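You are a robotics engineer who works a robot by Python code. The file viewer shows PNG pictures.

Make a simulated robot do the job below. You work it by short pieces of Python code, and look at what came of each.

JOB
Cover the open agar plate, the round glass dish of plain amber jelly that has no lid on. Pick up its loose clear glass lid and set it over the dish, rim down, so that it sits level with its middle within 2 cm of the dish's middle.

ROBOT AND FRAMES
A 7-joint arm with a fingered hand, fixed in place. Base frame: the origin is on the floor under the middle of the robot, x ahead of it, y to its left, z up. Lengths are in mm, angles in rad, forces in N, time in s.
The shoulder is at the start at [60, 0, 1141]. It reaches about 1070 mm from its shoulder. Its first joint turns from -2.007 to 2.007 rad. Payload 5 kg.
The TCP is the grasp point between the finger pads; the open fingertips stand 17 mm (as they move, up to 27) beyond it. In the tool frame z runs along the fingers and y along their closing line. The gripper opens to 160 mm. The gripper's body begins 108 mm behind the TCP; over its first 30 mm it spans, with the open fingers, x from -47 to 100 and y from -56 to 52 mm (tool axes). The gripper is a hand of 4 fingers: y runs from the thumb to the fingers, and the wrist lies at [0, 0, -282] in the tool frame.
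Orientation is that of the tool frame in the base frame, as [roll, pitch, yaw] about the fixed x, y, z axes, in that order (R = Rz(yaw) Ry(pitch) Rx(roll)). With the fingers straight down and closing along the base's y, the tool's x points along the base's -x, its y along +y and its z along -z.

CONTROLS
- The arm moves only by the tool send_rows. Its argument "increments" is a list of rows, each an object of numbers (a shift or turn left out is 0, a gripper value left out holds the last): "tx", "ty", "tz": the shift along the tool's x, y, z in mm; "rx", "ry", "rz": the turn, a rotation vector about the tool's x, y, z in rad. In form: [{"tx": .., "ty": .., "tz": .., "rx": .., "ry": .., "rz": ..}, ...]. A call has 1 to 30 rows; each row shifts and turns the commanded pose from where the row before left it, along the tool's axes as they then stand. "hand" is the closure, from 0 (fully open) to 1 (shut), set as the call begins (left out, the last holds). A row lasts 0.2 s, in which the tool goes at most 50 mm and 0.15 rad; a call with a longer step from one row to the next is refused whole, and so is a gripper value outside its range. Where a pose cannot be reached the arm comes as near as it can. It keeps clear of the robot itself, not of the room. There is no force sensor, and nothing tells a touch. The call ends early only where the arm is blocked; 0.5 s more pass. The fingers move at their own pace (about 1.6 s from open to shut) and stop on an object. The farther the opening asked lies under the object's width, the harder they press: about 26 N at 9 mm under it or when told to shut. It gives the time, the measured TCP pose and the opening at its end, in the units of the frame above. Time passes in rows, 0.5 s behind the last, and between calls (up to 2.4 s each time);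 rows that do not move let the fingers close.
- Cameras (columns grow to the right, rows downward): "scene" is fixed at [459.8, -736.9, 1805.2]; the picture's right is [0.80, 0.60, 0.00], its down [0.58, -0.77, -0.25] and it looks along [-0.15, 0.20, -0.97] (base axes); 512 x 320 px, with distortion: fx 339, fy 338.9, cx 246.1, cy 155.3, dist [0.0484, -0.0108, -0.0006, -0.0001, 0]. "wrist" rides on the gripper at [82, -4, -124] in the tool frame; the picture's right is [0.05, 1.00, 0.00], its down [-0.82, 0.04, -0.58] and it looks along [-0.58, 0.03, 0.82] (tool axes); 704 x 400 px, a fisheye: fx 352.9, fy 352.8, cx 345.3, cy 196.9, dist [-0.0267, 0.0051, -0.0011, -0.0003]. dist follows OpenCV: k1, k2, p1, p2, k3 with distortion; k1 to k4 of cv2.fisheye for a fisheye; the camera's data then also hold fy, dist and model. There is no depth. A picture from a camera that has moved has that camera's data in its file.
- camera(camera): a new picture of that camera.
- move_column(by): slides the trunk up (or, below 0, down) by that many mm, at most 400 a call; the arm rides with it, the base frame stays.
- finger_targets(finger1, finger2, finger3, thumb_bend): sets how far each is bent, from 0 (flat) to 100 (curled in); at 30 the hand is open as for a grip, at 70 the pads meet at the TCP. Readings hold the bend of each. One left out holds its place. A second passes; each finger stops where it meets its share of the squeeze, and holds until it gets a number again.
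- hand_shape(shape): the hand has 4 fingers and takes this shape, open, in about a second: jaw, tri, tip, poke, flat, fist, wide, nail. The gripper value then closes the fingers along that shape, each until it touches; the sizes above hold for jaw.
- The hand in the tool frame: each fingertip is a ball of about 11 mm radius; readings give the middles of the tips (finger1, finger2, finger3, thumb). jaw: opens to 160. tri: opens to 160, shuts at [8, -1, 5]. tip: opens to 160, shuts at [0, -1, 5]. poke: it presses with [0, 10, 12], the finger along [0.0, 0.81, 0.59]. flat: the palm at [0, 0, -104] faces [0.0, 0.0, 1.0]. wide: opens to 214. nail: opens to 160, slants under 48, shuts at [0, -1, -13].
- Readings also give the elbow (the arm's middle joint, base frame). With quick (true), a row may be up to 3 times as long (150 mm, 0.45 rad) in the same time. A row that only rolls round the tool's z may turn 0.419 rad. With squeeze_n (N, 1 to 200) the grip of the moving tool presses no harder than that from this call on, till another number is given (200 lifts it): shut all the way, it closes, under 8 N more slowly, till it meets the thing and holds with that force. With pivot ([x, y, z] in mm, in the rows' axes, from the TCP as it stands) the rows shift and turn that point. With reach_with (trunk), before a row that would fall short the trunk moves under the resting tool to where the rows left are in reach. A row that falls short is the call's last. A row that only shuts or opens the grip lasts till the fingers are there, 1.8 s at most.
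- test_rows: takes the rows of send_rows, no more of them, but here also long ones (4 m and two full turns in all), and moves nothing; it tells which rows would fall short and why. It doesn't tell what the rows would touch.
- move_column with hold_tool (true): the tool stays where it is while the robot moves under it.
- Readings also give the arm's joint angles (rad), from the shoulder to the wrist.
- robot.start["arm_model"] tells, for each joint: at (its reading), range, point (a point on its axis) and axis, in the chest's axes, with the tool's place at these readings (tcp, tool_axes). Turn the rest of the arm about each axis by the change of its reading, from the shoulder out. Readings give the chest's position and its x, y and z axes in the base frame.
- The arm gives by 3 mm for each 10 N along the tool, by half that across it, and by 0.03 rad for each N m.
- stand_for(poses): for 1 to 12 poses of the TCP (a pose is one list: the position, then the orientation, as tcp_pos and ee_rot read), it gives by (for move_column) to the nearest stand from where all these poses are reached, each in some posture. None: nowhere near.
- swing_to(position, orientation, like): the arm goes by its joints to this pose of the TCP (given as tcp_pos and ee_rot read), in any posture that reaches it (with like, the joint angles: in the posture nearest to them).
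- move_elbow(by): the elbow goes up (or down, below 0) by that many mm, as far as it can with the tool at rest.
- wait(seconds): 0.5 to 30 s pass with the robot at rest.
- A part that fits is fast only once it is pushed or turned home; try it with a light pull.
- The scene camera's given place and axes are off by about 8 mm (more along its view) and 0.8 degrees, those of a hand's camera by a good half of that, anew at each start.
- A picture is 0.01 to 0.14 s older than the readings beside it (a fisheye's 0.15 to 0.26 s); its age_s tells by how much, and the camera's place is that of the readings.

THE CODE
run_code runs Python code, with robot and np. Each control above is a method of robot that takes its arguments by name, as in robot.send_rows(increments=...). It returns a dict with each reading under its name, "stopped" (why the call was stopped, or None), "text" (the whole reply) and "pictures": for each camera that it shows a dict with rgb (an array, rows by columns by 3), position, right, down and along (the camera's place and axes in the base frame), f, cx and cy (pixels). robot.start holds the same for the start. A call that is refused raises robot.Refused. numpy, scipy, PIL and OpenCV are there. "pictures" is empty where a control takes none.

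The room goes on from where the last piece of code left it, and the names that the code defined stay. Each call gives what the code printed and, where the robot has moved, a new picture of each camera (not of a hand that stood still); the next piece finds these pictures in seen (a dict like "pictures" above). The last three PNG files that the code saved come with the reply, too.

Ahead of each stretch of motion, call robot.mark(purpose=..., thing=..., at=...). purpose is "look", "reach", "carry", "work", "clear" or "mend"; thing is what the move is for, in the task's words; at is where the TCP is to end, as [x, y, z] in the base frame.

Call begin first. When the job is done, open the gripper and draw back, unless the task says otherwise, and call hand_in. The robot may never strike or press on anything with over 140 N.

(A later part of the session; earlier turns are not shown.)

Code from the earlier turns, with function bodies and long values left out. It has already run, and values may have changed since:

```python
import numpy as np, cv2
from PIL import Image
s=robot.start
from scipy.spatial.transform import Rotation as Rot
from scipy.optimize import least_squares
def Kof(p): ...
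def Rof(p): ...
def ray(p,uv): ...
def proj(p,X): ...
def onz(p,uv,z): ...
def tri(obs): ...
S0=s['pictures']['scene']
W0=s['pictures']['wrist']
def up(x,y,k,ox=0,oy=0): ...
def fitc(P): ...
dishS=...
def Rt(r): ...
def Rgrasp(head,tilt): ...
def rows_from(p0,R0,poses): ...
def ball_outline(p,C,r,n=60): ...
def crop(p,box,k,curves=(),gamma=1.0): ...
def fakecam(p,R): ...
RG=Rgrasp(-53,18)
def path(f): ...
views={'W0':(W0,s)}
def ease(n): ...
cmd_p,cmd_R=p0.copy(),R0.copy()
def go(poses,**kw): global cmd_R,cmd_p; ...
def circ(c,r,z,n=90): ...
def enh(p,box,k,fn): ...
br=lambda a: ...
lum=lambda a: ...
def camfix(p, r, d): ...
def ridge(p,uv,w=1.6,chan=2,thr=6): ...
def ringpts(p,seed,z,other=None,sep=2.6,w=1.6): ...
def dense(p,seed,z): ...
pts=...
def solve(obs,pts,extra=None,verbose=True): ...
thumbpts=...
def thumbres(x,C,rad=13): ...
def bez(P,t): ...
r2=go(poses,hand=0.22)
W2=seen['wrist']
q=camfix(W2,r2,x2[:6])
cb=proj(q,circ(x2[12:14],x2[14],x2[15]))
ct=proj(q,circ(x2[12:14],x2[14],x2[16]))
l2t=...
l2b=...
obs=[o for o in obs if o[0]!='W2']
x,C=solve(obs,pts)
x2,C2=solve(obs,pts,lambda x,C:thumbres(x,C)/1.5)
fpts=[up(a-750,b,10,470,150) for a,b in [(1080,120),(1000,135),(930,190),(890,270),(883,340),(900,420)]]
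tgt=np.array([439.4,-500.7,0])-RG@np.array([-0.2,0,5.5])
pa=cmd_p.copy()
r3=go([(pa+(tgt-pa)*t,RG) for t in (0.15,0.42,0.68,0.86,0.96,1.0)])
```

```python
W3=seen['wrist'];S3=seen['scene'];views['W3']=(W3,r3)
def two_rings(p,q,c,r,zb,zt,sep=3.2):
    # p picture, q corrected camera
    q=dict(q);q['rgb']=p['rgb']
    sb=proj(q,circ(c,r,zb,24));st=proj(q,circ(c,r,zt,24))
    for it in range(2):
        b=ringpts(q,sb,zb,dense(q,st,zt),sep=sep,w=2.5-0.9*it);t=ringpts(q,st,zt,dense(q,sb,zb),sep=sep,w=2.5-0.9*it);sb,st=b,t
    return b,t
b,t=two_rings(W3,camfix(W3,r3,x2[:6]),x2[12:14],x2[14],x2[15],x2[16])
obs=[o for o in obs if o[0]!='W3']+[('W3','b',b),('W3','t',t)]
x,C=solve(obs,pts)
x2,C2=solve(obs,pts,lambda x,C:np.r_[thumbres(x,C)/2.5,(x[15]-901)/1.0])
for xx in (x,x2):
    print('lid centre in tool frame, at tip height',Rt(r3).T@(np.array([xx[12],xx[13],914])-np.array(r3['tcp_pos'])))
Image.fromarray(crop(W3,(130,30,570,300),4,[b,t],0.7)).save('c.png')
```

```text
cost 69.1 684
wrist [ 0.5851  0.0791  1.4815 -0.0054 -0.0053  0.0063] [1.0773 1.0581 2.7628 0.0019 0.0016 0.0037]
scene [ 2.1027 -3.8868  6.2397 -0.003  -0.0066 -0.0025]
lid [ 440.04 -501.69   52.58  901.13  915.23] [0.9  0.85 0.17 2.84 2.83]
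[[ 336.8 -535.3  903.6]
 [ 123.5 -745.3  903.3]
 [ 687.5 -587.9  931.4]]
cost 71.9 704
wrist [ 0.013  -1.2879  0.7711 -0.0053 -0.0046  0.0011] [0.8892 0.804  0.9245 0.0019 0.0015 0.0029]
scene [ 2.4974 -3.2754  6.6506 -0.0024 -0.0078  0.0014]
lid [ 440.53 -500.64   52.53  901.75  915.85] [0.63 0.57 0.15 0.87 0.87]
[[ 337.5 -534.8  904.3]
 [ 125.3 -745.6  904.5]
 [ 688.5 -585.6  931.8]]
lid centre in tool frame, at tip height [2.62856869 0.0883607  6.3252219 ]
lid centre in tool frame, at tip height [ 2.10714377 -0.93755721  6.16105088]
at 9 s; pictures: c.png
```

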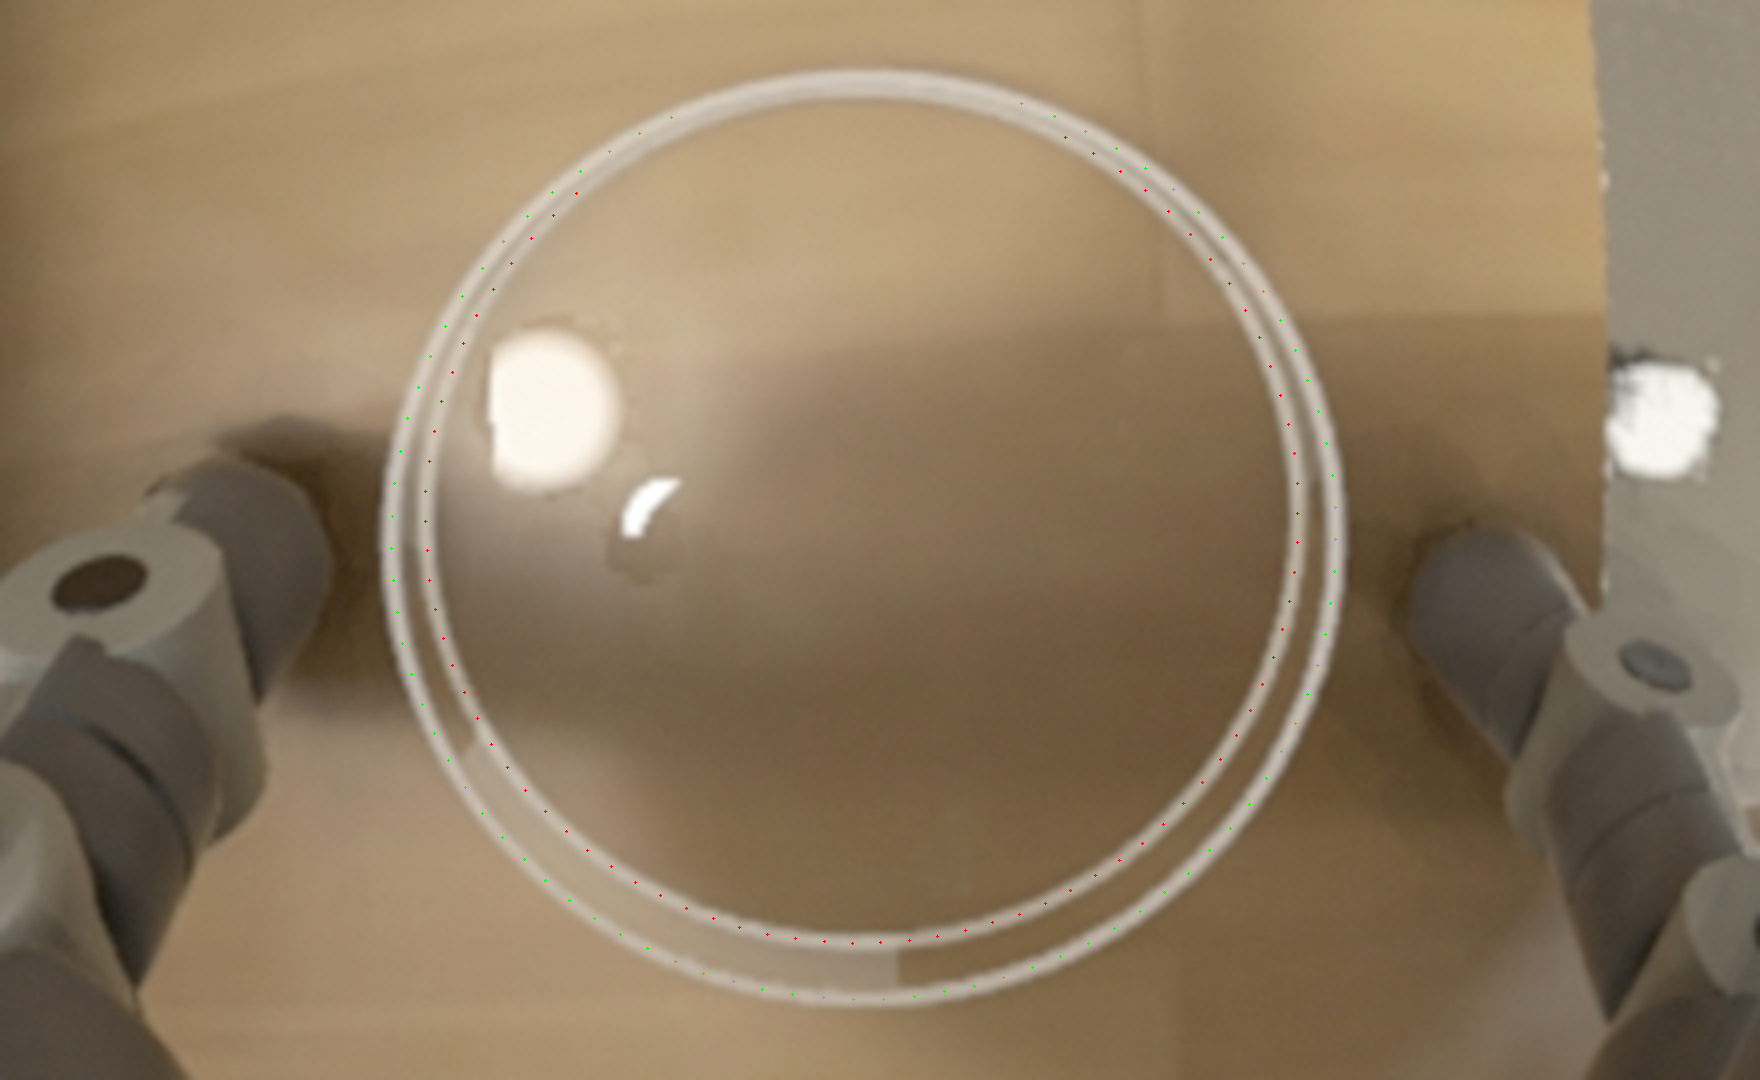

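```python
H=np.array([np.cos(np.radians(-53)),np.sin(np.radians(-53)),0])
RG2=Rot.from_rotvec(-0.008*H).as_matrix()@RG
r=go([(cmd_p+2.3*H+np.array([0,0,-0.4]),RG2)])
r4=go([(cmd_p,RG2)]*4,hand=0.42,squeeze_n=10)
print([ (np.array(r4['tcp_pos'])+Rt(r4)@np.array(t)).round(1) for t in r4['fingertips']])
```

```text
clock: 9.4
tcp_pos: [440.3, -501.9, 918.9]
ee_rot: [3.139, -0.316, -0.923]
gripper_width: 124.9
shape: tip
bend: [1.0, 39.0, 1.0, 39.0]
fingertips: [[30.9, 125.2, -14.9], [-0.2, 73.9, 6.1], [-29.8, 125.3, -14.7], [-0.1, -75.1, 4.2]]
joint angles: [0.642, 0.597, -0.353, 1.815, 0.278, 0.548, 1.103]
elbow: [252.4, -161.0, 1442.6]
joints allow a turn about the tool's z of: [2.618, -5.061]
trunk travel left (down, up): [-750.0, 240.0]
chest position: [-0.1, -0.7, 1141.6]
chest axes: [[1.0, 0.0, -0.0001], [0.0, 1.0, 0.0001], [0.0001, -0.0001, 1.0]]
cmd [ 439.9 -501.3  920. ] err [ 0.4 -0.6 -1.1] [ 0.0019 -0.0055  0.0012]
clock: 10.9
tcp_pos: [440.5, -501.8, 919.0]
ee_rot: [3.137, -0.316, -0.923]
gripper_width: 98.0
shape: tip
bend: [15.0, 46.0, 15.0, 45.0]
fingertips: [[29.9, 109.0, -3.6], [-0.1, 57.4, 5.8], [-30.3, 108.6, -2.9], [-0.2, -65.8, 4.0]]
joint angles: [0.641, 0.597, -0.353, 1.815, 0.278, 0.548, 1.103]
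elbow: [250.1, -158.9, 1442.9]
joints allow a turn about the tool's z of: [2.618, -5.061]
trunk travel left (down, up): [-750.0, 240.0]
chest position: [-0.1, -0.7, 1141.6]
chest axes: [[1.0, 0.0, -0.0001], [0.0, 1.0, 0.0], [0.0001, 0.0, 1.0]]
cmd [ 439.9 -501.3  920. ] err [ 0.6 -0.5 -1. ] [ 0.0007 -0.004   0.0006]
[array([ 370. , -589.2,  932.2]), array([ 395.7, -537.7,  913.7]), array([ 335.9, -543.5,  912.8]), array([ 493.6, -463. ,  914.8])]
at 11 s; pictures: scene, wrist
```

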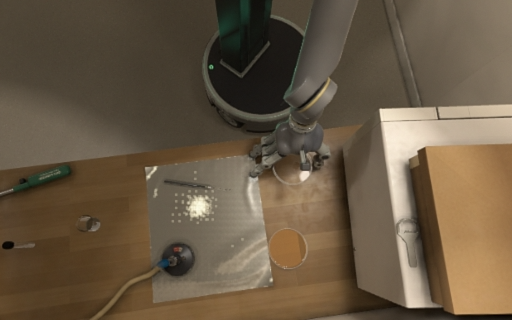

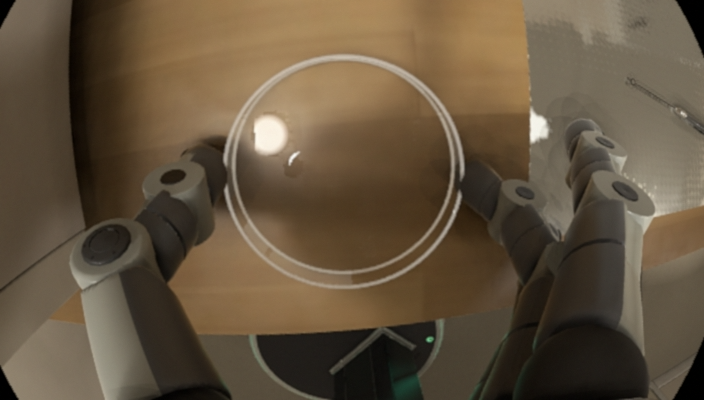

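```python
W4=seen['wrist'];S4=seen['scene']
dW=x[:6]*.5+x2[:6]*.5;dS=x[6:12]*.5+x2[6:12]*.5
RL=52.55;HL=14.1
def lid_curves(c,n,N=90):
    n=n/np.linalg.norm(n);a=np.cross(n,[0,1,0]);a/=np.linalg.norm(a);b=np.cross(n,a);t=np.linspace(0,2*np.pi,N,endpoint=False)
    ring=RL*(np.outer(np.cos(t),a)+np.outer(np.sin(t),b))
    return c+ring,c+ring+HL*n
def fit_lid(p,r,c0,n0=(0,0,1),avoid=None,ws=(5,3,1.8,1.6)):
    q=camfix(p,r,dW);v=np.r_[c0,n0[0]/n0[2],n0[1]/n0[2]]
    for w in ws:
        B,T=lid_curves(v[:3],np.r_[v[3:],1.]);Bd,Td=[proj(q,k) for k in lid_curves(v[:3],np.r_[v[3:],1.],1440)]
        P=[]
        for A,O in ((B,Td),(T,Bd)):
            uv=proj(q,A);pp,ii=ridge(p,uv,w)
            keep=np.linalg.norm(uv[ii][:,None]-O[None],axis=2).min(1)>max(3.4,w+1)
            if avoid is not None: keep&=np.linalg.norm(pp[:,None]-avoid[None],axis=2).min(1)>3.5
            P.append(pp[keep])
        def res(v):
            n=np.r_[v[3:],1.];n/=np.linalg.norm(n);o=[]
            for pp,h in zip(P,(0,HL)):
                d=ray(q,pp);c=v[:3]+h*n;Q=q['position']+d*(((c-q['position'])@n)/(d@n))[:,None]
                o.append(np.linalg.norm(Q-c,axis=1)-RL)
            return np.concatenate(o)
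        f=least_squares(res,v,loss='soft_l1',f_scale=.15);v=f.x
    n=np.r_[v[3:],1.];n/=np.linalg.norm(n)
    print('lid rim centre',v[:3].round(2),'tilt deg along H, across',np.degrees([n@H,n@np.cross([0,0,1],H)]).round(2),'rms',res(v).std().round(2),[len(k) for k in P])
    print(' in tool',(Rt(r).T@(v[:3]-np.array(r['tcp_pos']))).round(2))
    return v[:3],n,P
c3,n3,P=fit_lid(W3,r3,[440.3,-501.2,901.4])
c4,n4,P=fit_lid(W4,r4,[440.3,-501.2,901.4])
Image.fromarray(crop(W4,(130,30,570,300),4,P,0.7)).save('c.png')
```

```text
lid rim centre [ 440.11 -500.84  900.78] tilt deg along H, across [-0.38 -0.15] rms 0.08 [76, 86]
 in tool [-2.08 -0.41 18.7 ]
lid rim centre [ 439.11 -500.52  903.14] tilt deg along H, across [-0.42  0.72] rms 0.1 [73, 75]
 in tool [-6.7   0.27 14.5 ]
at 11 s; pictures: c.png
```

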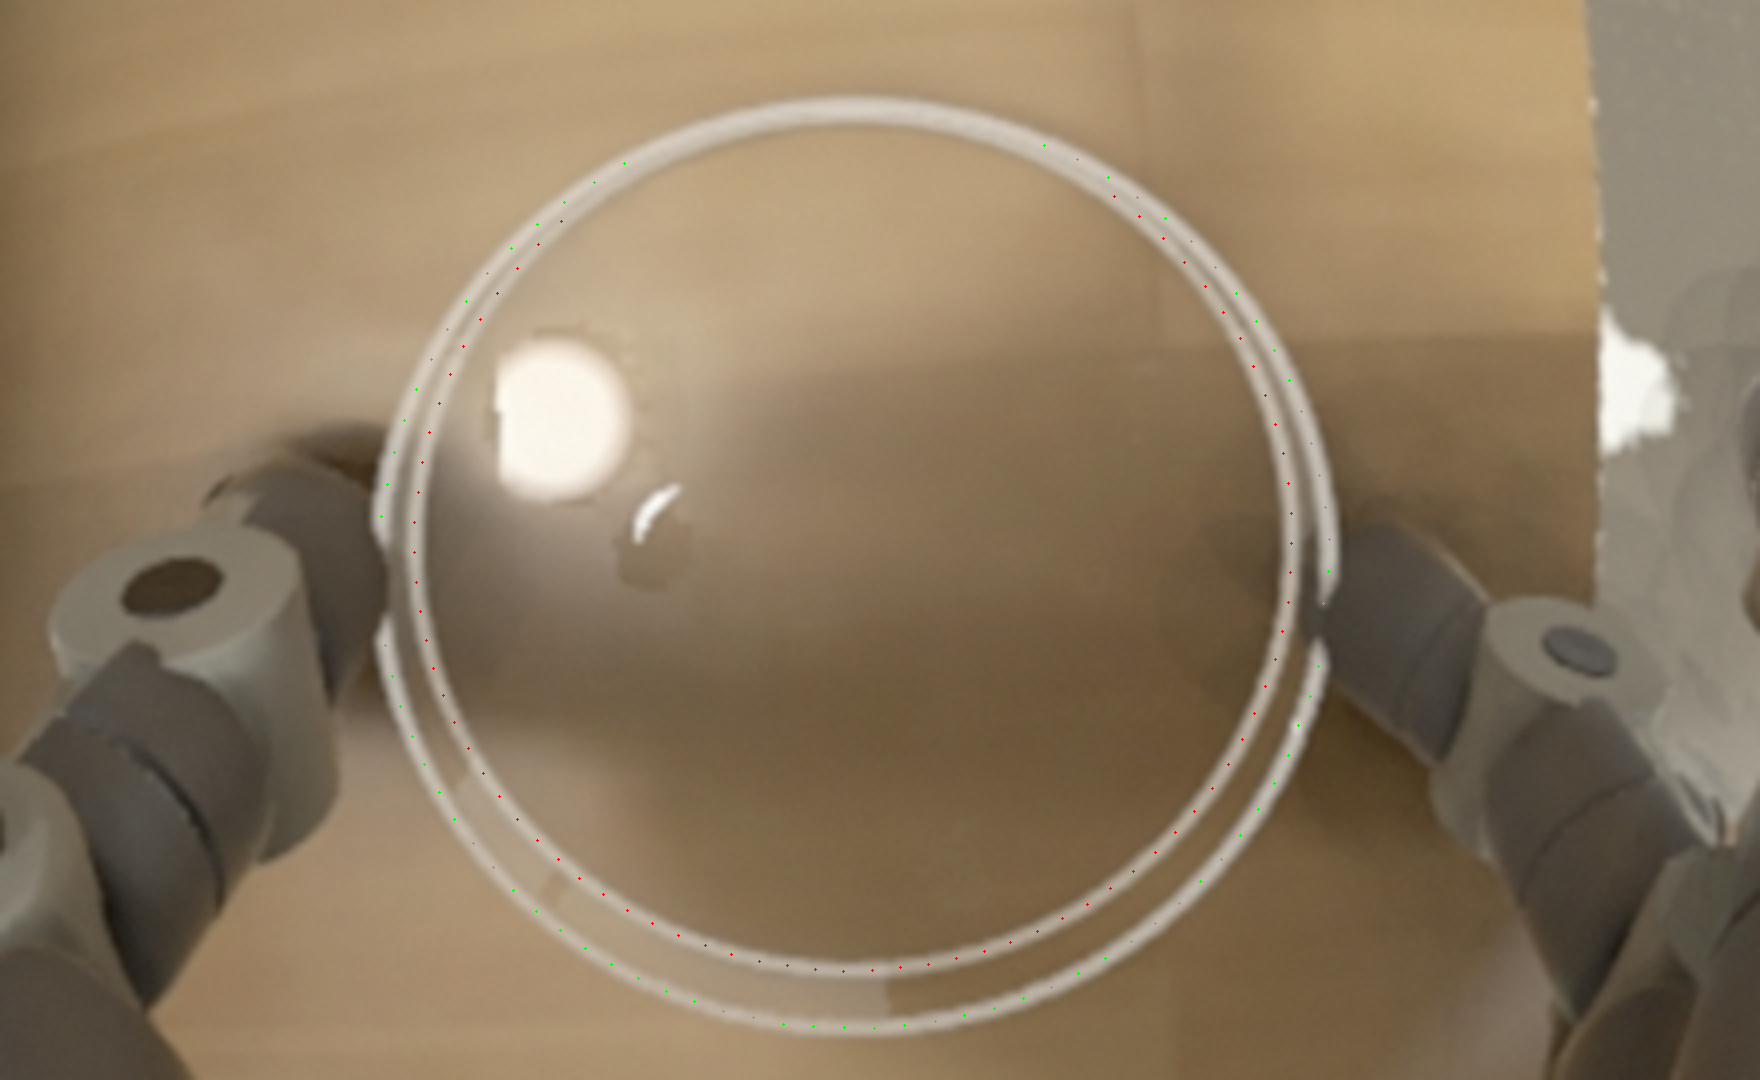

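```python
Sq=camfix(S0,s,dS);Wq=camfix(W0,s,dW)
dSp=ringpts(Sq,dishS,918)
dW0=[up(a,b,6,180,260) for a,b in [(218,444),(265,466),(300,487),(330,515),(341,545),(320,577),(280,589),(250,586)]]
for z in (912,915,918,921,924):
    c,rr,_=fitc(onz(Sq,dSp,z));print(z,c,rr,(np.linalg.norm(onz(Wq,dW0,z)[:,:2]-c,axis=1)-rr).round(1))
print('lid in scene',fitc(onz(Sq,obs[4][2],908.5))[:2])
R=RG2
tg=cmd_p+np.array([556-439.1,-681.5+500.5,30])
print(robot.test_rows(increments=rows_from(cmd_p,cmd_R,[(cmd_p+[0,0,35],R),(tg,R),(tg-[0,0,30],R)]))['text'])
```

```text
912 [ 557.  -684.7] 49.1 [-13.5 -13.4 -10.4  -5.6   0.    8.4  14.   13.3]
915 [ 556.7 -684.9] 48.9 [-8.1 -8.5 -6.7 -3.7 -0.4  5.2  9.3  8. ]
918 [ 556.4 -685. ] 48.7 [-2.7 -3.6 -2.7 -1.4 -0.2  2.4  4.7  2.9]
921 [ 556.1 -685.2] 48.6 [ 2.6  1.4  1.6  1.5  0.5  0.   0.4 -2.2]
924 [ 555.8 -685.4] 48.4 [ 8.   6.6  6.1  4.8  2.  -1.6 -3.5 -6.9]
lid in scene (array([ 439.6, -500.9]), np.float64(51.8))
every row is in reach
fingertips at the last pose, as now bent (base frame): [[496.0, -765.0, 927.0], [511.0, -719.0, 915.0], [457.0, -722.0, 911.0], [610.0, -644.0, 916.0]]
at 12 s; pictures: scene, wrist
```

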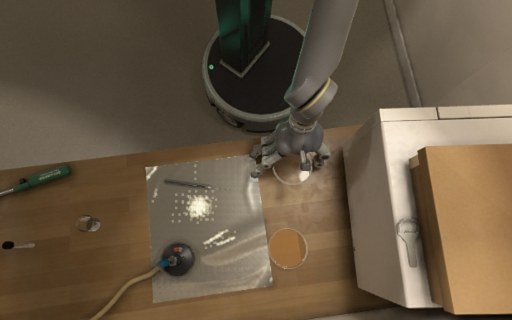

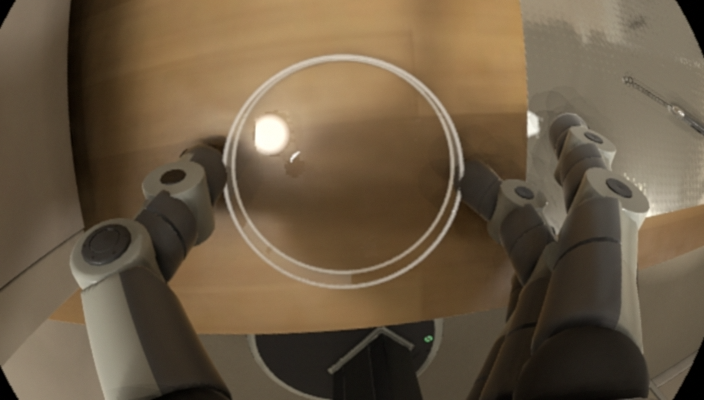

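```python
r=robot.camera(camera='wrist');print(r['text'])
if 'fingertips' in r: print([ (np.array(r['tcp_pos'])+Rt(r)@np.array(t)).round(1) for t in r['fingertips']])
```

```text
taken
at 12 s; pictures: none, as the robot has not moved
```

```python
Wa=seen['wrist'];Wb=r['pictures']['wrist'];Wc=robot.camera(camera='wrist')['pictures']['wrist']
Image.fromarray(np.hstack([crop(k,(440,80,680,400),2,gamma=.7) for k in (W4,Wa,Wb,Wc)])).save('a.png')
print(r.keys())
t=robot.test_rows(increments=[dict(tx=0)]);print(t['text'])
```

```text
dict_keys(['stopped', 'text', 'taken', 'pictures'])
every row is in reach
fingertips at the last pose, as now bent (base frame): [[379.0, -584.0, 927.0], [394.0, -538.0, 915.0], [340.0, -541.0, 910.0], [493.0, -463.0, 916.0]]
at 12 s; pictures: scene, wrist, a.png
```

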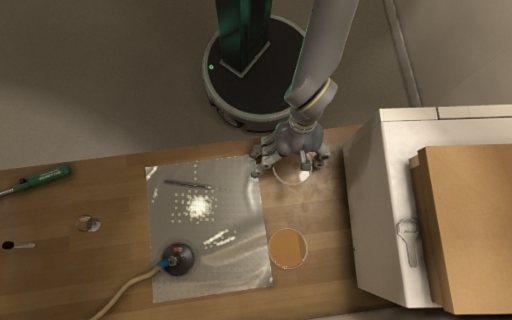

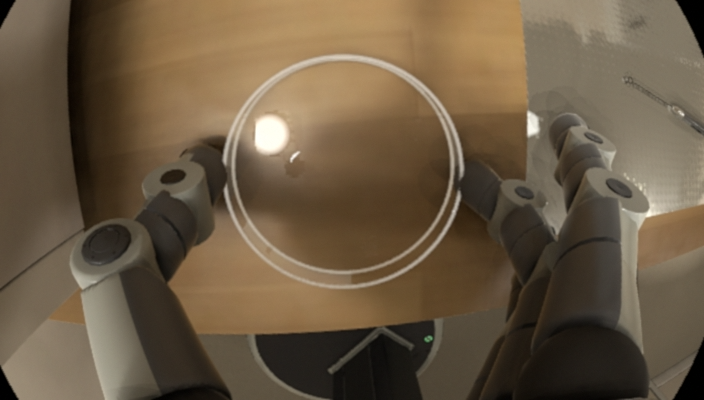

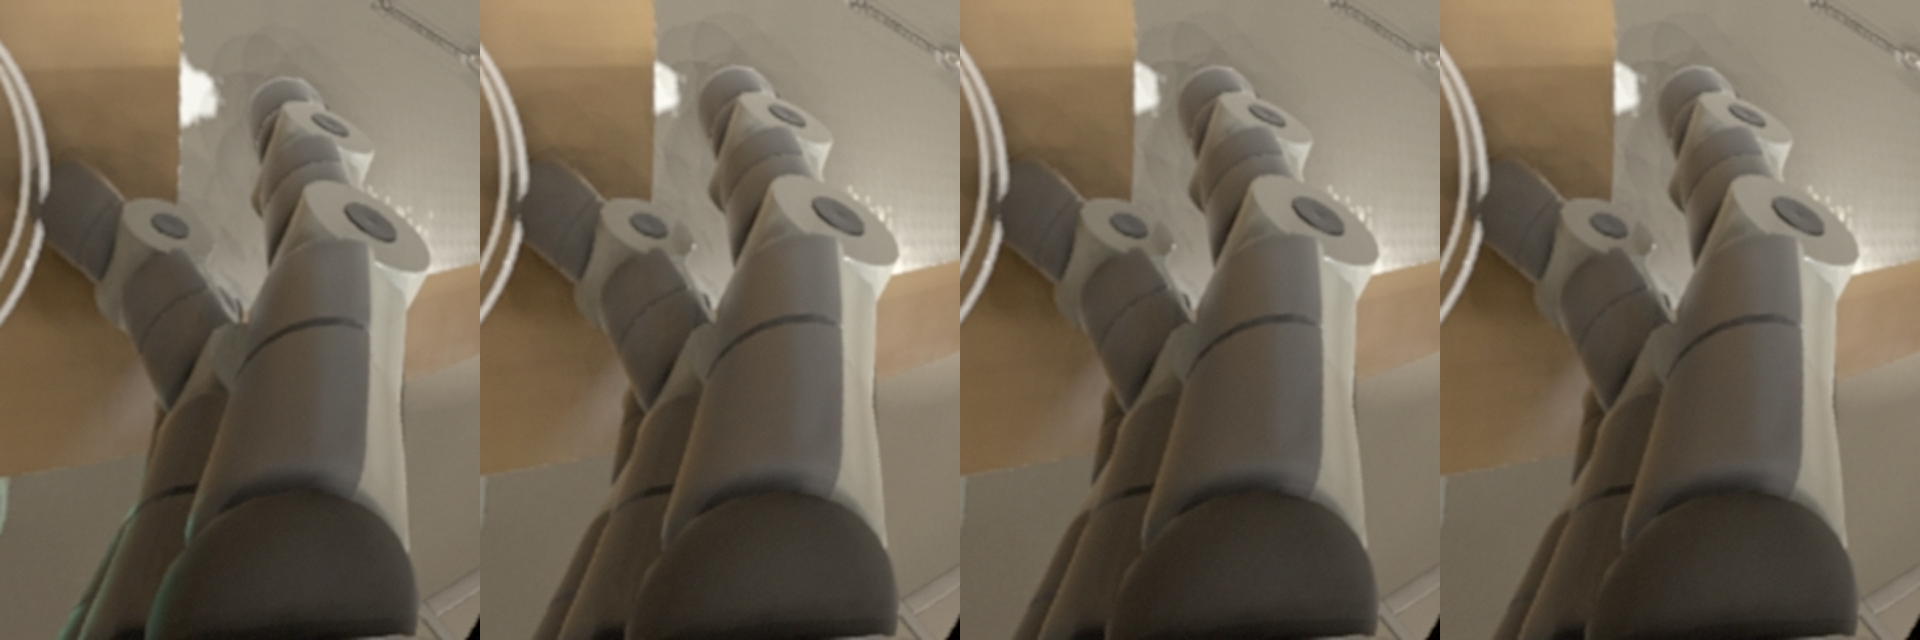

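```python
d=np.array([556.3-439.1,-685-500.5*-1,0.]);pa=cmd_p.copy()
robot.mark(purpose='carry',thing='clear glass lid onto the agar plate',at=(pa+d+[0,0,3]).round().tolist())
end=pa+d+[0,0,30]
ctrl=[pa,pa+[0,0,45],pa+[0,0,58],pa+d*0.55+[0,0,50],pa+d+[0,0,50],end]
ts=ease(18);poses=[(bez(ctrl,t),RG2) for t in ts]
print(np.array([p-pa for p,_ in poses]).round())
r5=go(poses)
print([ (np.array(r5['tcp_pos'])+Rt(r5)@np.array(t)).round(1) for t in r5['fingertips']])
```

```text
[[   0.   -0.    5.]
 [   0.   -0.   12.]
 [   1.   -1.   20.]
 [   2.   -3.   27.]
 [   5.   -8.   35.]
 [  10.  -16.   41.]
 [  18.  -28.   45.]
 [  29.  -45.   48.]
 [  42.  -66.   50.]
 [  57.  -90.   50.]
 [  72. -113.   49.]
 [  86. -135.   47.]
 [  97. -153.   44.]
 [ 106. -167.   42.]
 [ 112. -177.   38.]
 [ 115. -182.   35.]
 [ 117. -184.   32.]
 [ 117. -185.   30.]]
clock: 15.7
tcp_pos: [557.7, -687.8, 950.7]
ee_rot: [3.137, -0.314, -0.923]
gripper_width: 109.1
shape: tip
bend: [26.0, 47.0, 27.0, 40.0]
fingertips: [[30.0, 94.4, 5.4], [-0.9, 56.4, 6.6], [-30.2, 94.6, 5.1], [0.2, -67.4, 4.1]]
joint angles: [0.82, 1.164, -0.396, 0.649, 0.068, 1.246, 1.073]
elbow: [301.2, -282.0, 1258.5]
joints allow a turn about the tool's z of: [2.094, -4.363]
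trunk travel left (down, up): [-750.0, 240.0]
chest position: [-0.1, -0.9, 1141.6]
chest axes: [[1.0, 0.0, -0.0001], [0.0, 1.0, 0.0002], [0.0001, -0.0002, 1.0]]
cmd [ 557.1 -685.8  950. ] err [ 0.6 -2.   0.7] [ 0.0023 -0.0028  0.0006]
[array([ 500.5, -768.8,  955.2]), array([ 513.4, -722.7,  944.4]), array([ 465.8, -723.1,  936.9]), array([ 612.4, -648.4,  946.6])]
at 16 s; pictures: scene, wrist
```

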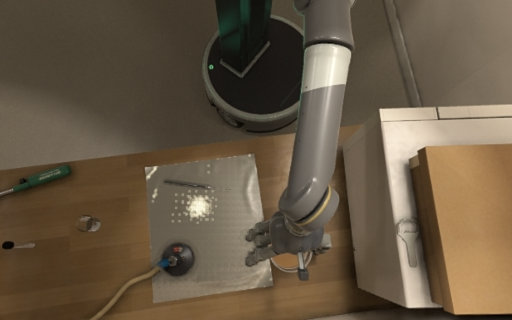

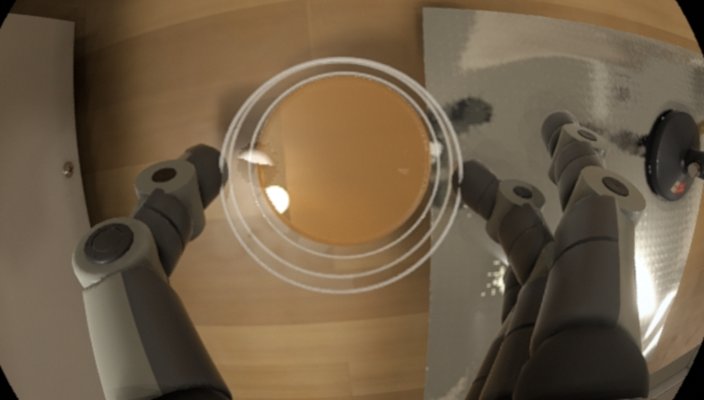

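```python
W5=seen['wrist'];S5=seen['scene']
c0=np.array(r5['tcp_pos'])+Rt(r5)@np.array([-6.7,0.27,14.5])
c5,n5,P=fit_lid(W5,r5,c0,n0=(-0.04,0.05,1),ws=(6,5,4,3,1.8,1.6))
q5=camfix(W5,r5,dW)
B,T=lid_curves(c5,n5)
Image.fromarray(crop(W5,(195,40,495,305),5,P+[proj(q5,circ((556.3,-685),48.6,920.5))],0.8)).save('c.png')
Image.fromarray(crop(W5,(195,40,495,305),5,[],0.8)).save('b.png')
```

```text
lid rim centre [ 558.48 -685.19  937.37] tilt deg along H, across [-0.66 -0.67] rms 0.12 [71, 74]
 in tool [-5.65 -2.25 12.17]
at 16 s; pictures: c.png, b.png
```

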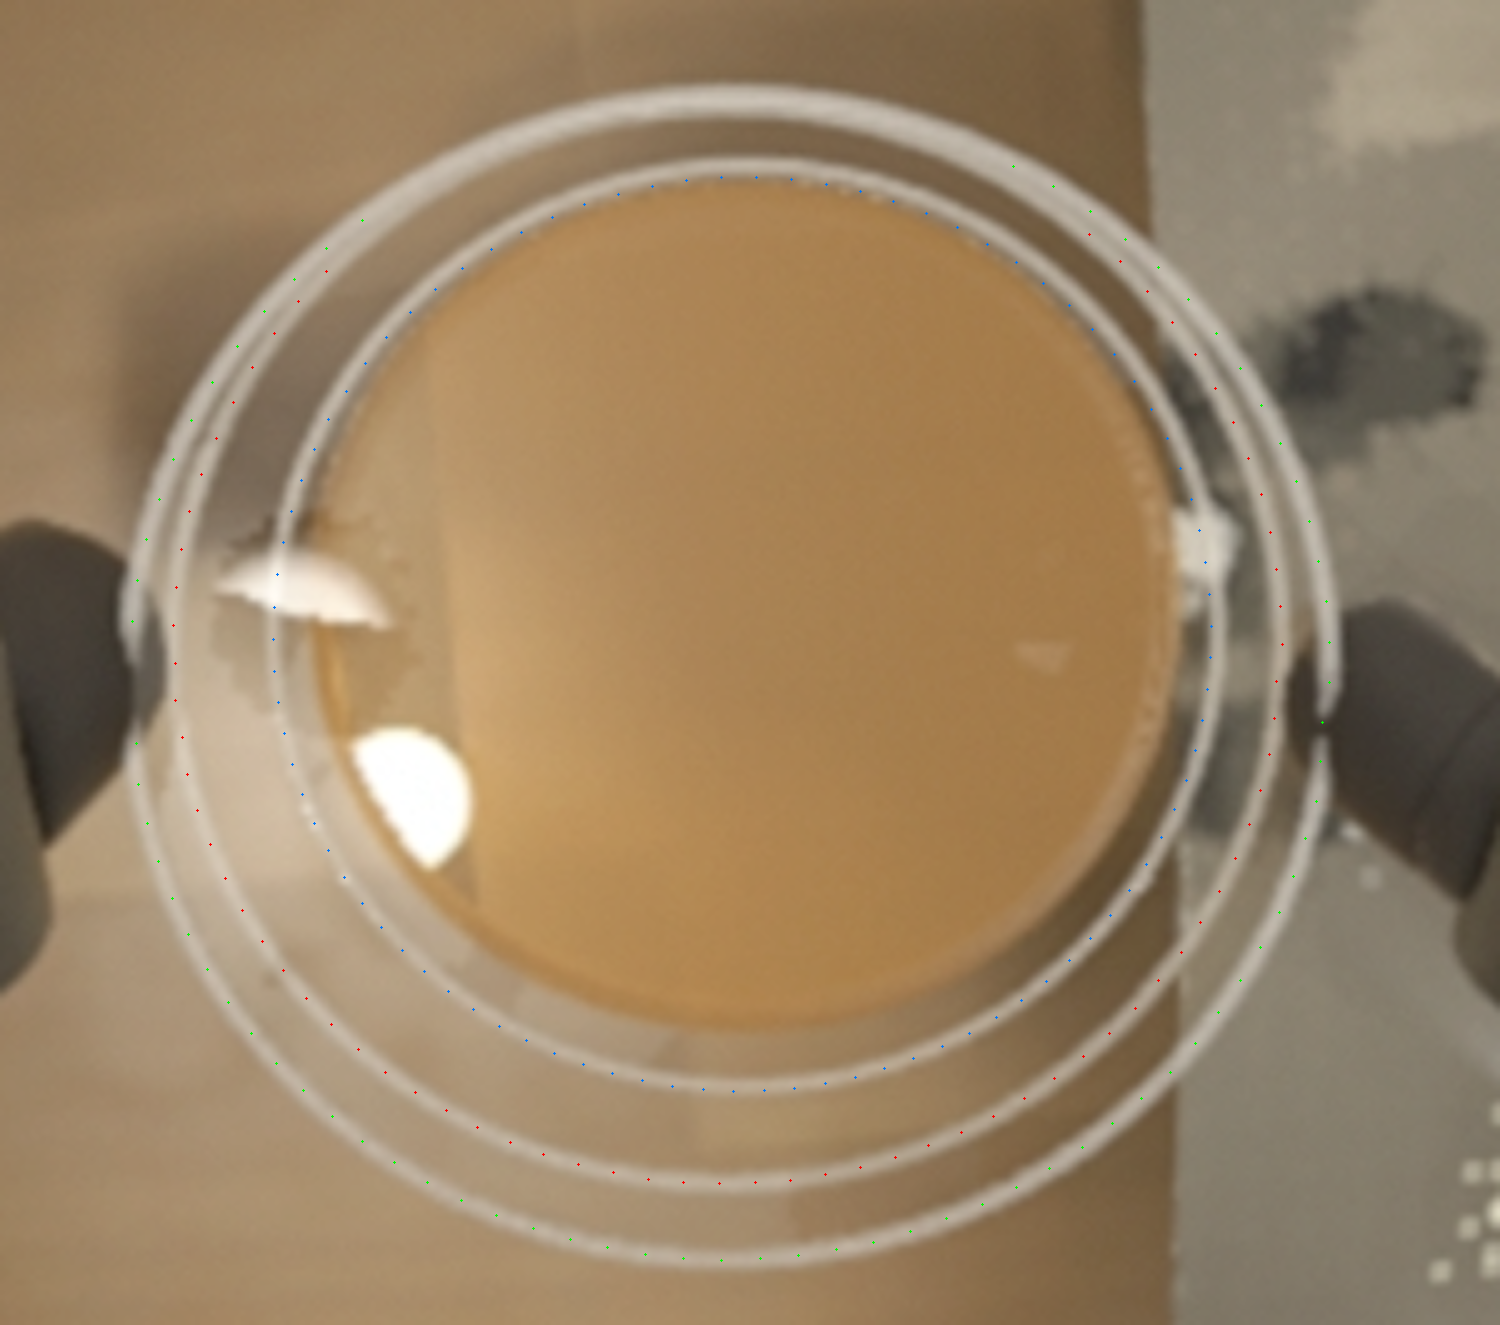

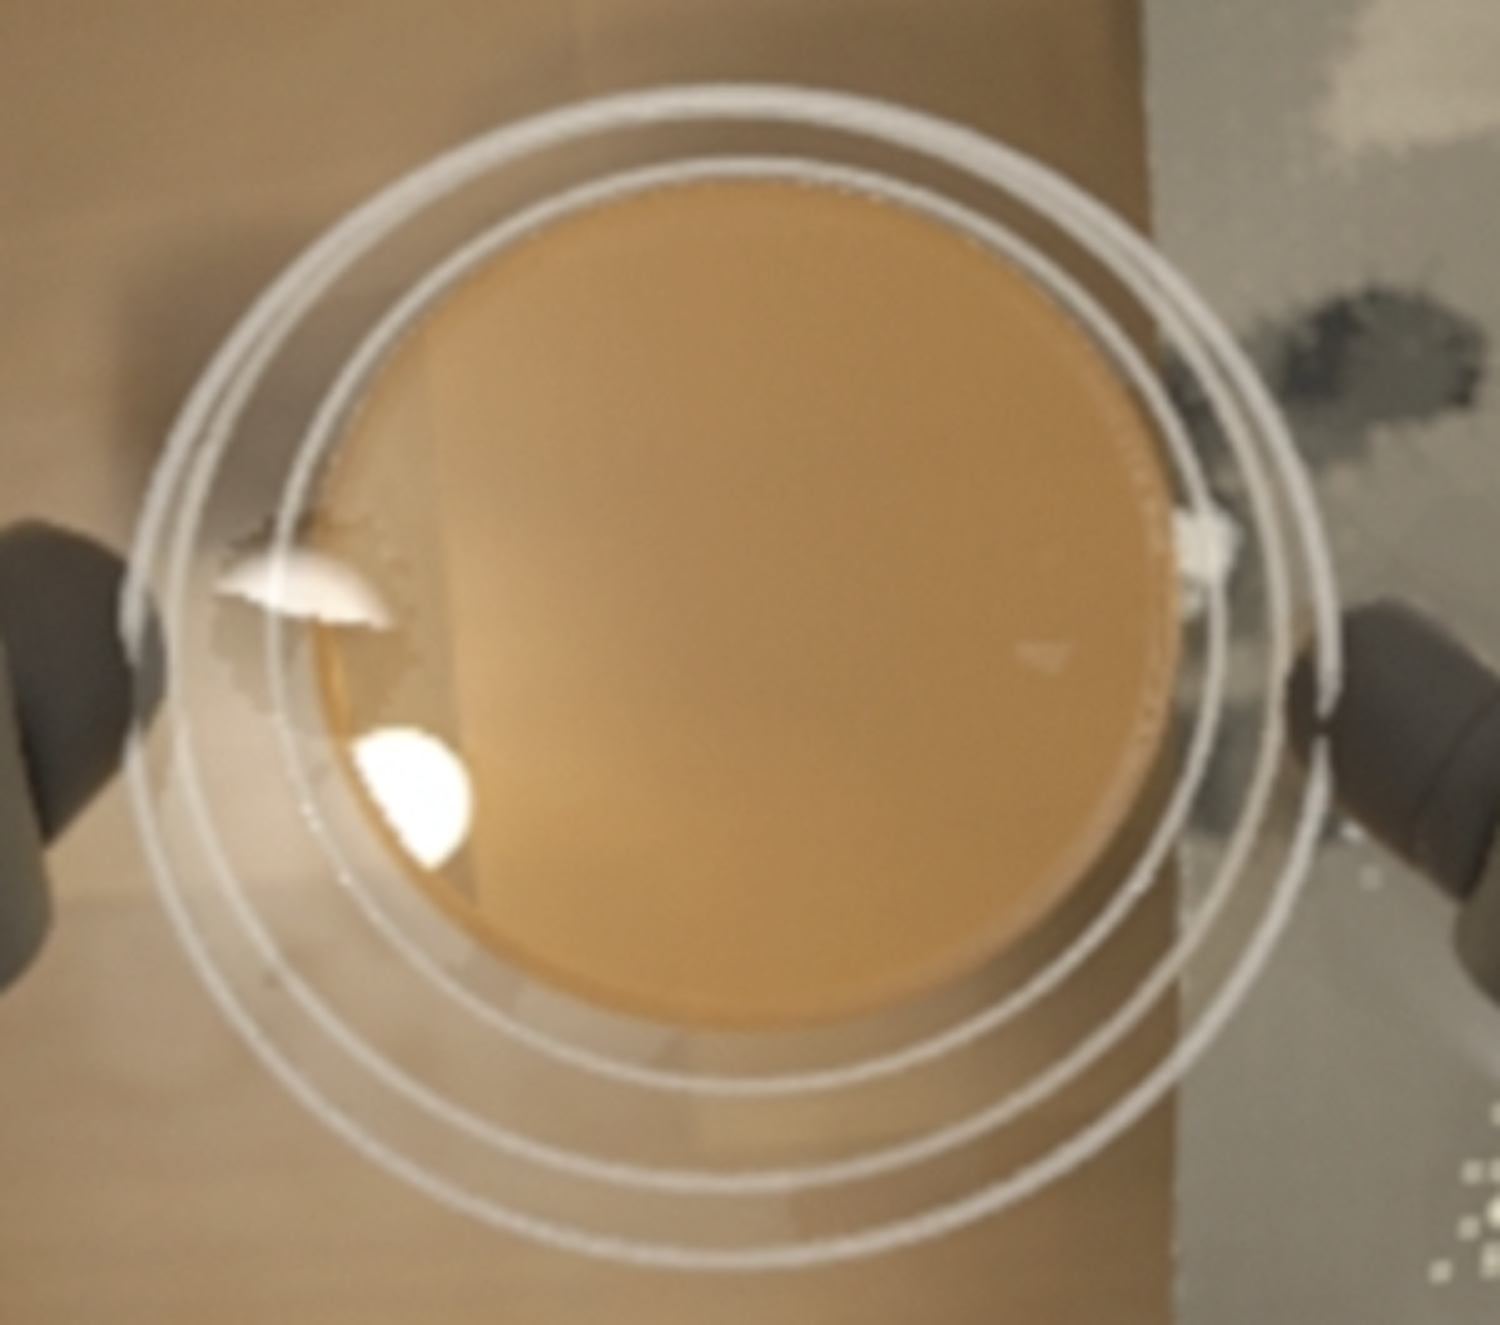

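```python
def fit_dish(p,r,z,c=(556.3,-685),rad=49):
    q=camfix(p,r,dW);q['rgb']=p['rgb']
    for w in (4,2.5,1.6):
        pp,ii=ridge(p,proj(q,circ(c,rad,z)),w);Q=onz(q,pp,z)
        f=least_squares(lambda v:np.linalg.norm(Q[:,:2]-v[:2],axis=1)-v[2],np.r_[c,rad],loss='soft_l1',f_scale=.1);c,rad=f.x[:2],f.x[2]
    return c,rad,pp,f.fun.std()
for z in (916,918,920,922):
    c,rad,pp,e=fit_dish(W5,r5,z);print(z,c.round(2),round(rad,2),round(e,2),len(pp),'W0 res',(np.linalg.norm(onz(Wq,dW0,z)[:,:2]-c,axis=1)-rad).round(1),'S',fitc(onz(Sq,dSp,z))[:2])
```

```text
916 [ 555.82 -685.13] 50.19 0.07 89 W0 res [-8.3 -8.6 -6.9 -4.2 -1.3  3.6  7.2  5.8] S (array([ 556.6, -684.9]), np.float64(48.8))
918 [ 556.14 -685.47] 49.63 0.07 89 W0 res [-3.7 -4.3 -3.3 -1.9 -0.6  2.   4.2  2.3] S (array([ 556.4, -685. ]), np.float64(48.7))
920 [ 556.47 -685.81] 49.06 0.07 89 W0 res [ 0.9 -0.   0.4  0.7  0.4  0.6  1.4 -1.1] S (array([ 556.2, -685.2]), np.float64(48.6))
922 [ 556.8  -686.15] 48.5 0.07 89 W0 res [ 5.5  4.4  4.3  3.6  1.8 -0.4 -1.2 -4.3] S (array([ 556. , -685.3]), np.float64(48.5))
at 16 s; pictures: none, as the robot has not moved
```

```python
DC=np.array([556.4,-685.7]);ZD=919.6
dd=np.r_[DC-c5[:2],924-c5[2]];pa=cmd_p.copy();print(dd)
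r6=go([(pa+dd*np.array([a,a,b]),RG2) for a,b in ((.5,.25),(.9,.6),(1,.88),(1,1))])
W6=robot.camera(camera='wrist')['pictures']['wrist']
c6,n6,P=fit_lid(W6,r6,np.array(r6['tcp_pos'])+Rt(r6)@np.array([-5.65,-2.25,12.17]),n0=n5,ws=(3,1.8,1.6))
c,rad,pp,e=fit_dish(W6,r6,ZD,DC,49.2);print('dish',c,rad,e,len(pp),'offset',c6[:2]-c)
Image.fromarray(crop(W6,(195,40,495,305),5,P+[pp],0.8)).save('c.png')
```

```text
[ -2.08089856  -0.50630485 -13.37100456]
clock: 16.8
tcp_pos: [555.0, -686.6, 937.3]
ee_rot: [3.14, -0.315, -0.923]
gripper_width: 109.1
shape: tip
bend: [26.0, 47.0, 27.0, 40.0]
fingertips: [[30.0, 94.4, 5.4], [-0.9, 56.4, 6.6], [-30.2, 94.6, 5.1], [0.2, -67.4, 4.1]]
joint angles: [0.82, 1.168, -0.389, 0.681, 0.082, 1.206, 1.077]
elbow: [302.6, -280.7, 1260.2]
joints allow a turn about the tool's z of: [2.094, -4.363]
trunk travel left (down, up): [-750.0, 240.0]
chest position: [-0.1, -0.9, 1141.6]
chest axes: [[1.0, 0.0, -0.0001], [0.0, 1.0, 0.0003], [0.0001, -0.0003, 1.0]]
cmd [ 555.  -686.3  936.6] err [ 0.  -0.3  0.7] [ 0.0032 -0.0057  0.0015]
lid rim centre [ 556.4  -684.8   923.17] tilt deg along H, across [-0.68 -0.51] rms 0.13 [70, 74]
 in tool [-4.94 -2.22 13.24]
dish [ 556.5839155  -685.32332108] 49.02354361748244 0.07104546897576822 87 offset [-0.18786252  0.52347227]
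at 17 s; pictures: scene, wrist, c.png
```

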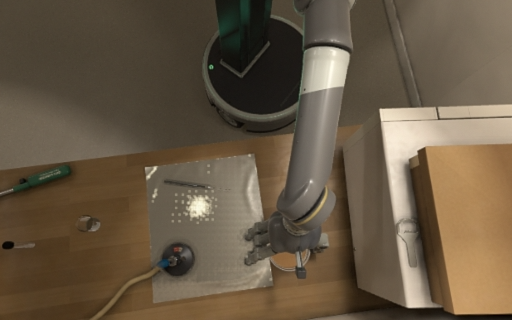

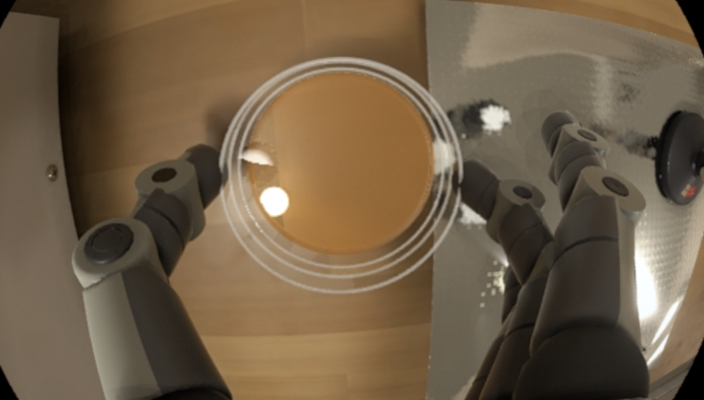

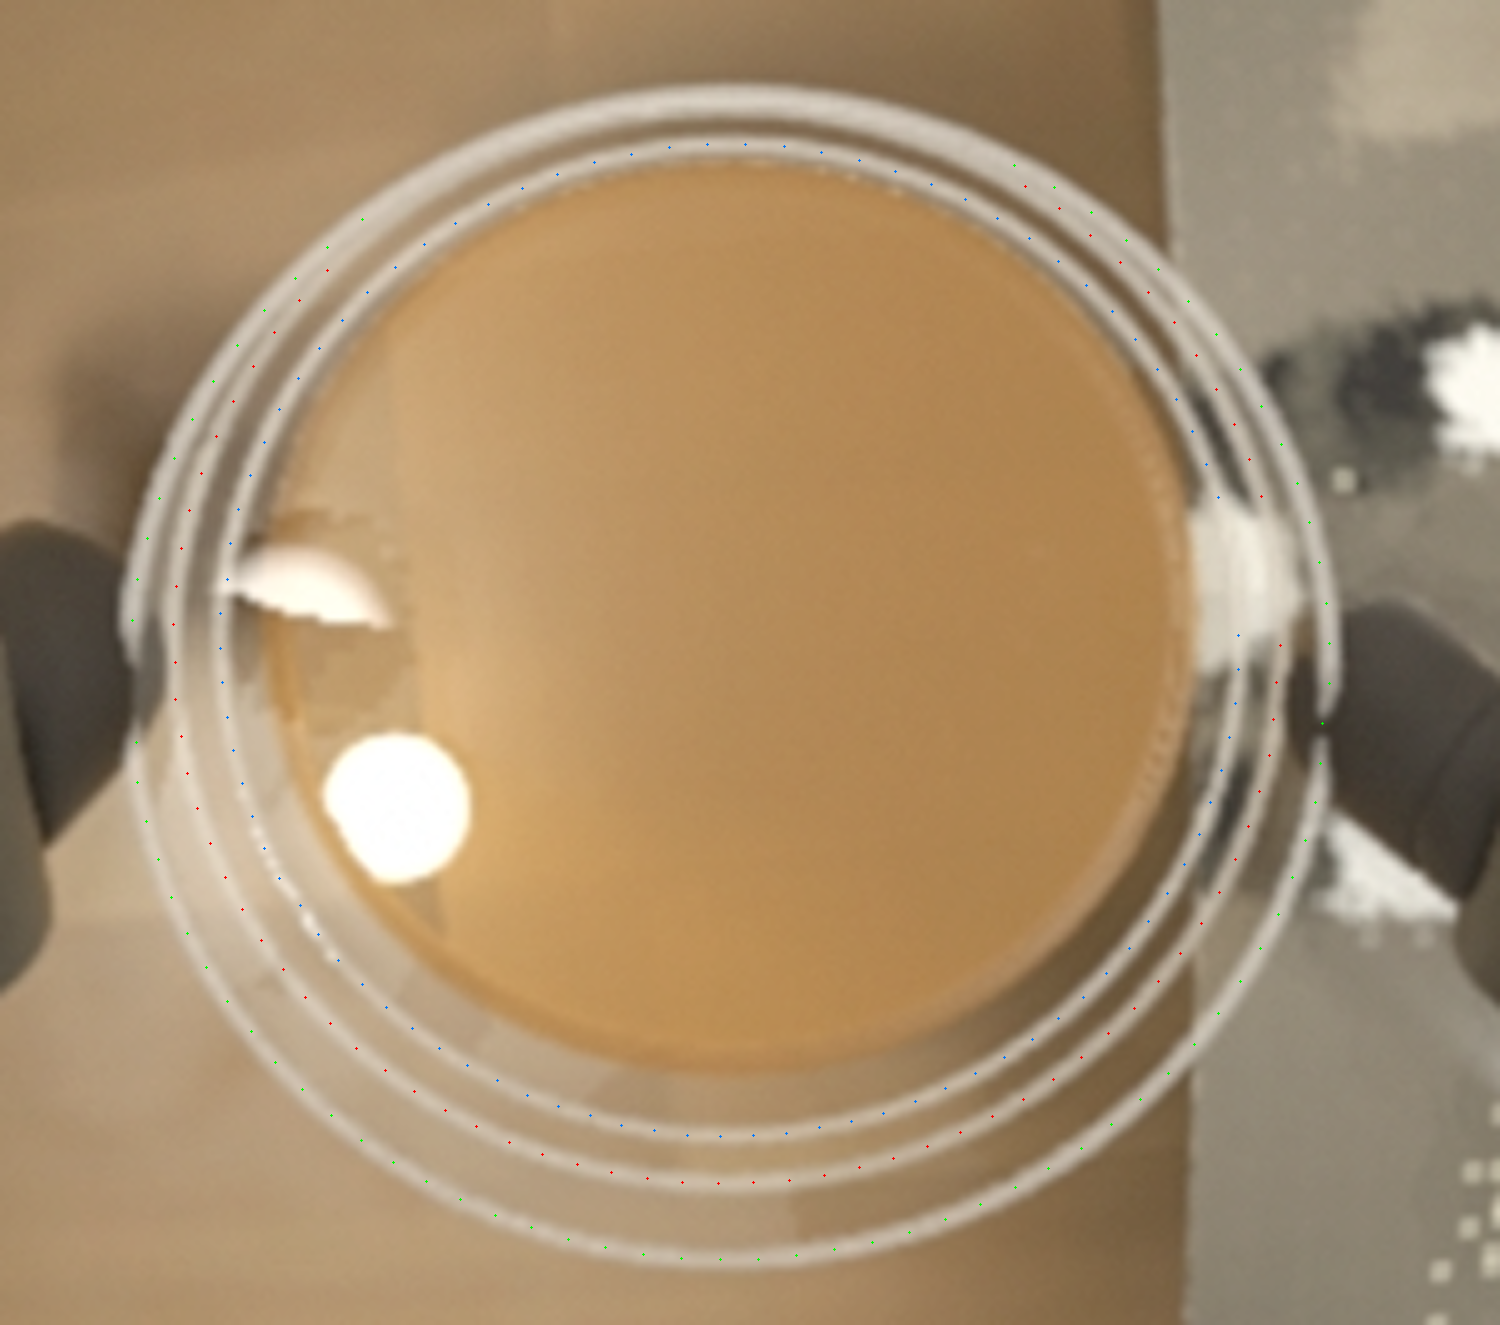

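```python
pa=cmd_p.copy();dd=np.array([0.25,-0.55,-10.])
r7=go([(pa+dd*np.array([a,a,b]),RG2) for a,b in ((.7,.15),(1,.4),(1,.65),(1,.87),(1,1))])
def check(r,n0):
    W=robot.camera(camera='wrist')['pictures']['wrist']
    cd,rad,pp,e=fit_dish(W,r,ZD,DC,49.1)
    q=camfix(W,r,dW)
    c,n,P=fit_lid(W,r,np.array(r['tcp_pos'])+Rt(r)@np.array([-5.3,-2.25,12.7]),n0=n0,ws=(2.5,1.8,1.6),avoid=proj(q,circ(cd,rad,ZD,1000)))
    print('dish',cd,rad,e,len(pp),'offset',c[:2]-cd)
    print([ (np.array(r['tcp_pos'])+Rt(r)@np.array(t)).round(1) for t in r['fingertips']])
    Image.fromarray(crop(W,(195,40,495,305),5,P+[pp],0.8)).save('c.png')
    return W,c,n
W7,c7,n7=check(r7,n6)
```

```text
clock: 18.1
tcp_pos: [554.9, -688.5, 927.6]
ee_rot: [3.136, -0.313, -0.92]
gripper_width: 109.1
shape: tip
bend: [26.0, 47.0, 27.0, 40.0]
fingertips: [[30.0, 94.4, 5.4], [-0.9, 56.4, 6.6], [-30.2, 94.6, 5.1], [0.2, -67.4, 4.1]]
joint angles: [0.822, 1.18, -0.386, 0.679, 0.089, 1.19, 1.08]
elbow: [299.5, -282.3, 1253.4]
joints allow a turn about the tool's z of: [2.094, -4.363]
trunk travel left (down, up): [-750.0, 240.0]
chest position: [0.0, -0.9, 1141.6]
chest axes: [[1.0, 0.0, -0.0002], [0.0, 1.0, 0.0003], [0.0002, -0.0003, 1.0]]
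cmd [ 555.2 -686.9  926.6] err [-0.3 -1.6  1. ] [ 0.0025 -0.0014  0.0033]
lid rim centre [ 555.37 -686.04  912.76] tilt deg along H, across [-0.51 -0.57] rms 0.14 [19, 74]
 in tool [-6.16 -1.94 13.59]
dish [ 555.9953712 -685.6559706] 48.6987501577022 0.15585560959318476 88 offset [-0.62325994 -0.38304144]
[array([ 498. , -769.6,  932.2]), array([ 510.7, -723.5,  921.3]), array([ 463.1, -724.1,  914. ]), array([ 609.5, -648.9,  923.4])]
at 18 s; pictures: scene, wrist, c.png
```

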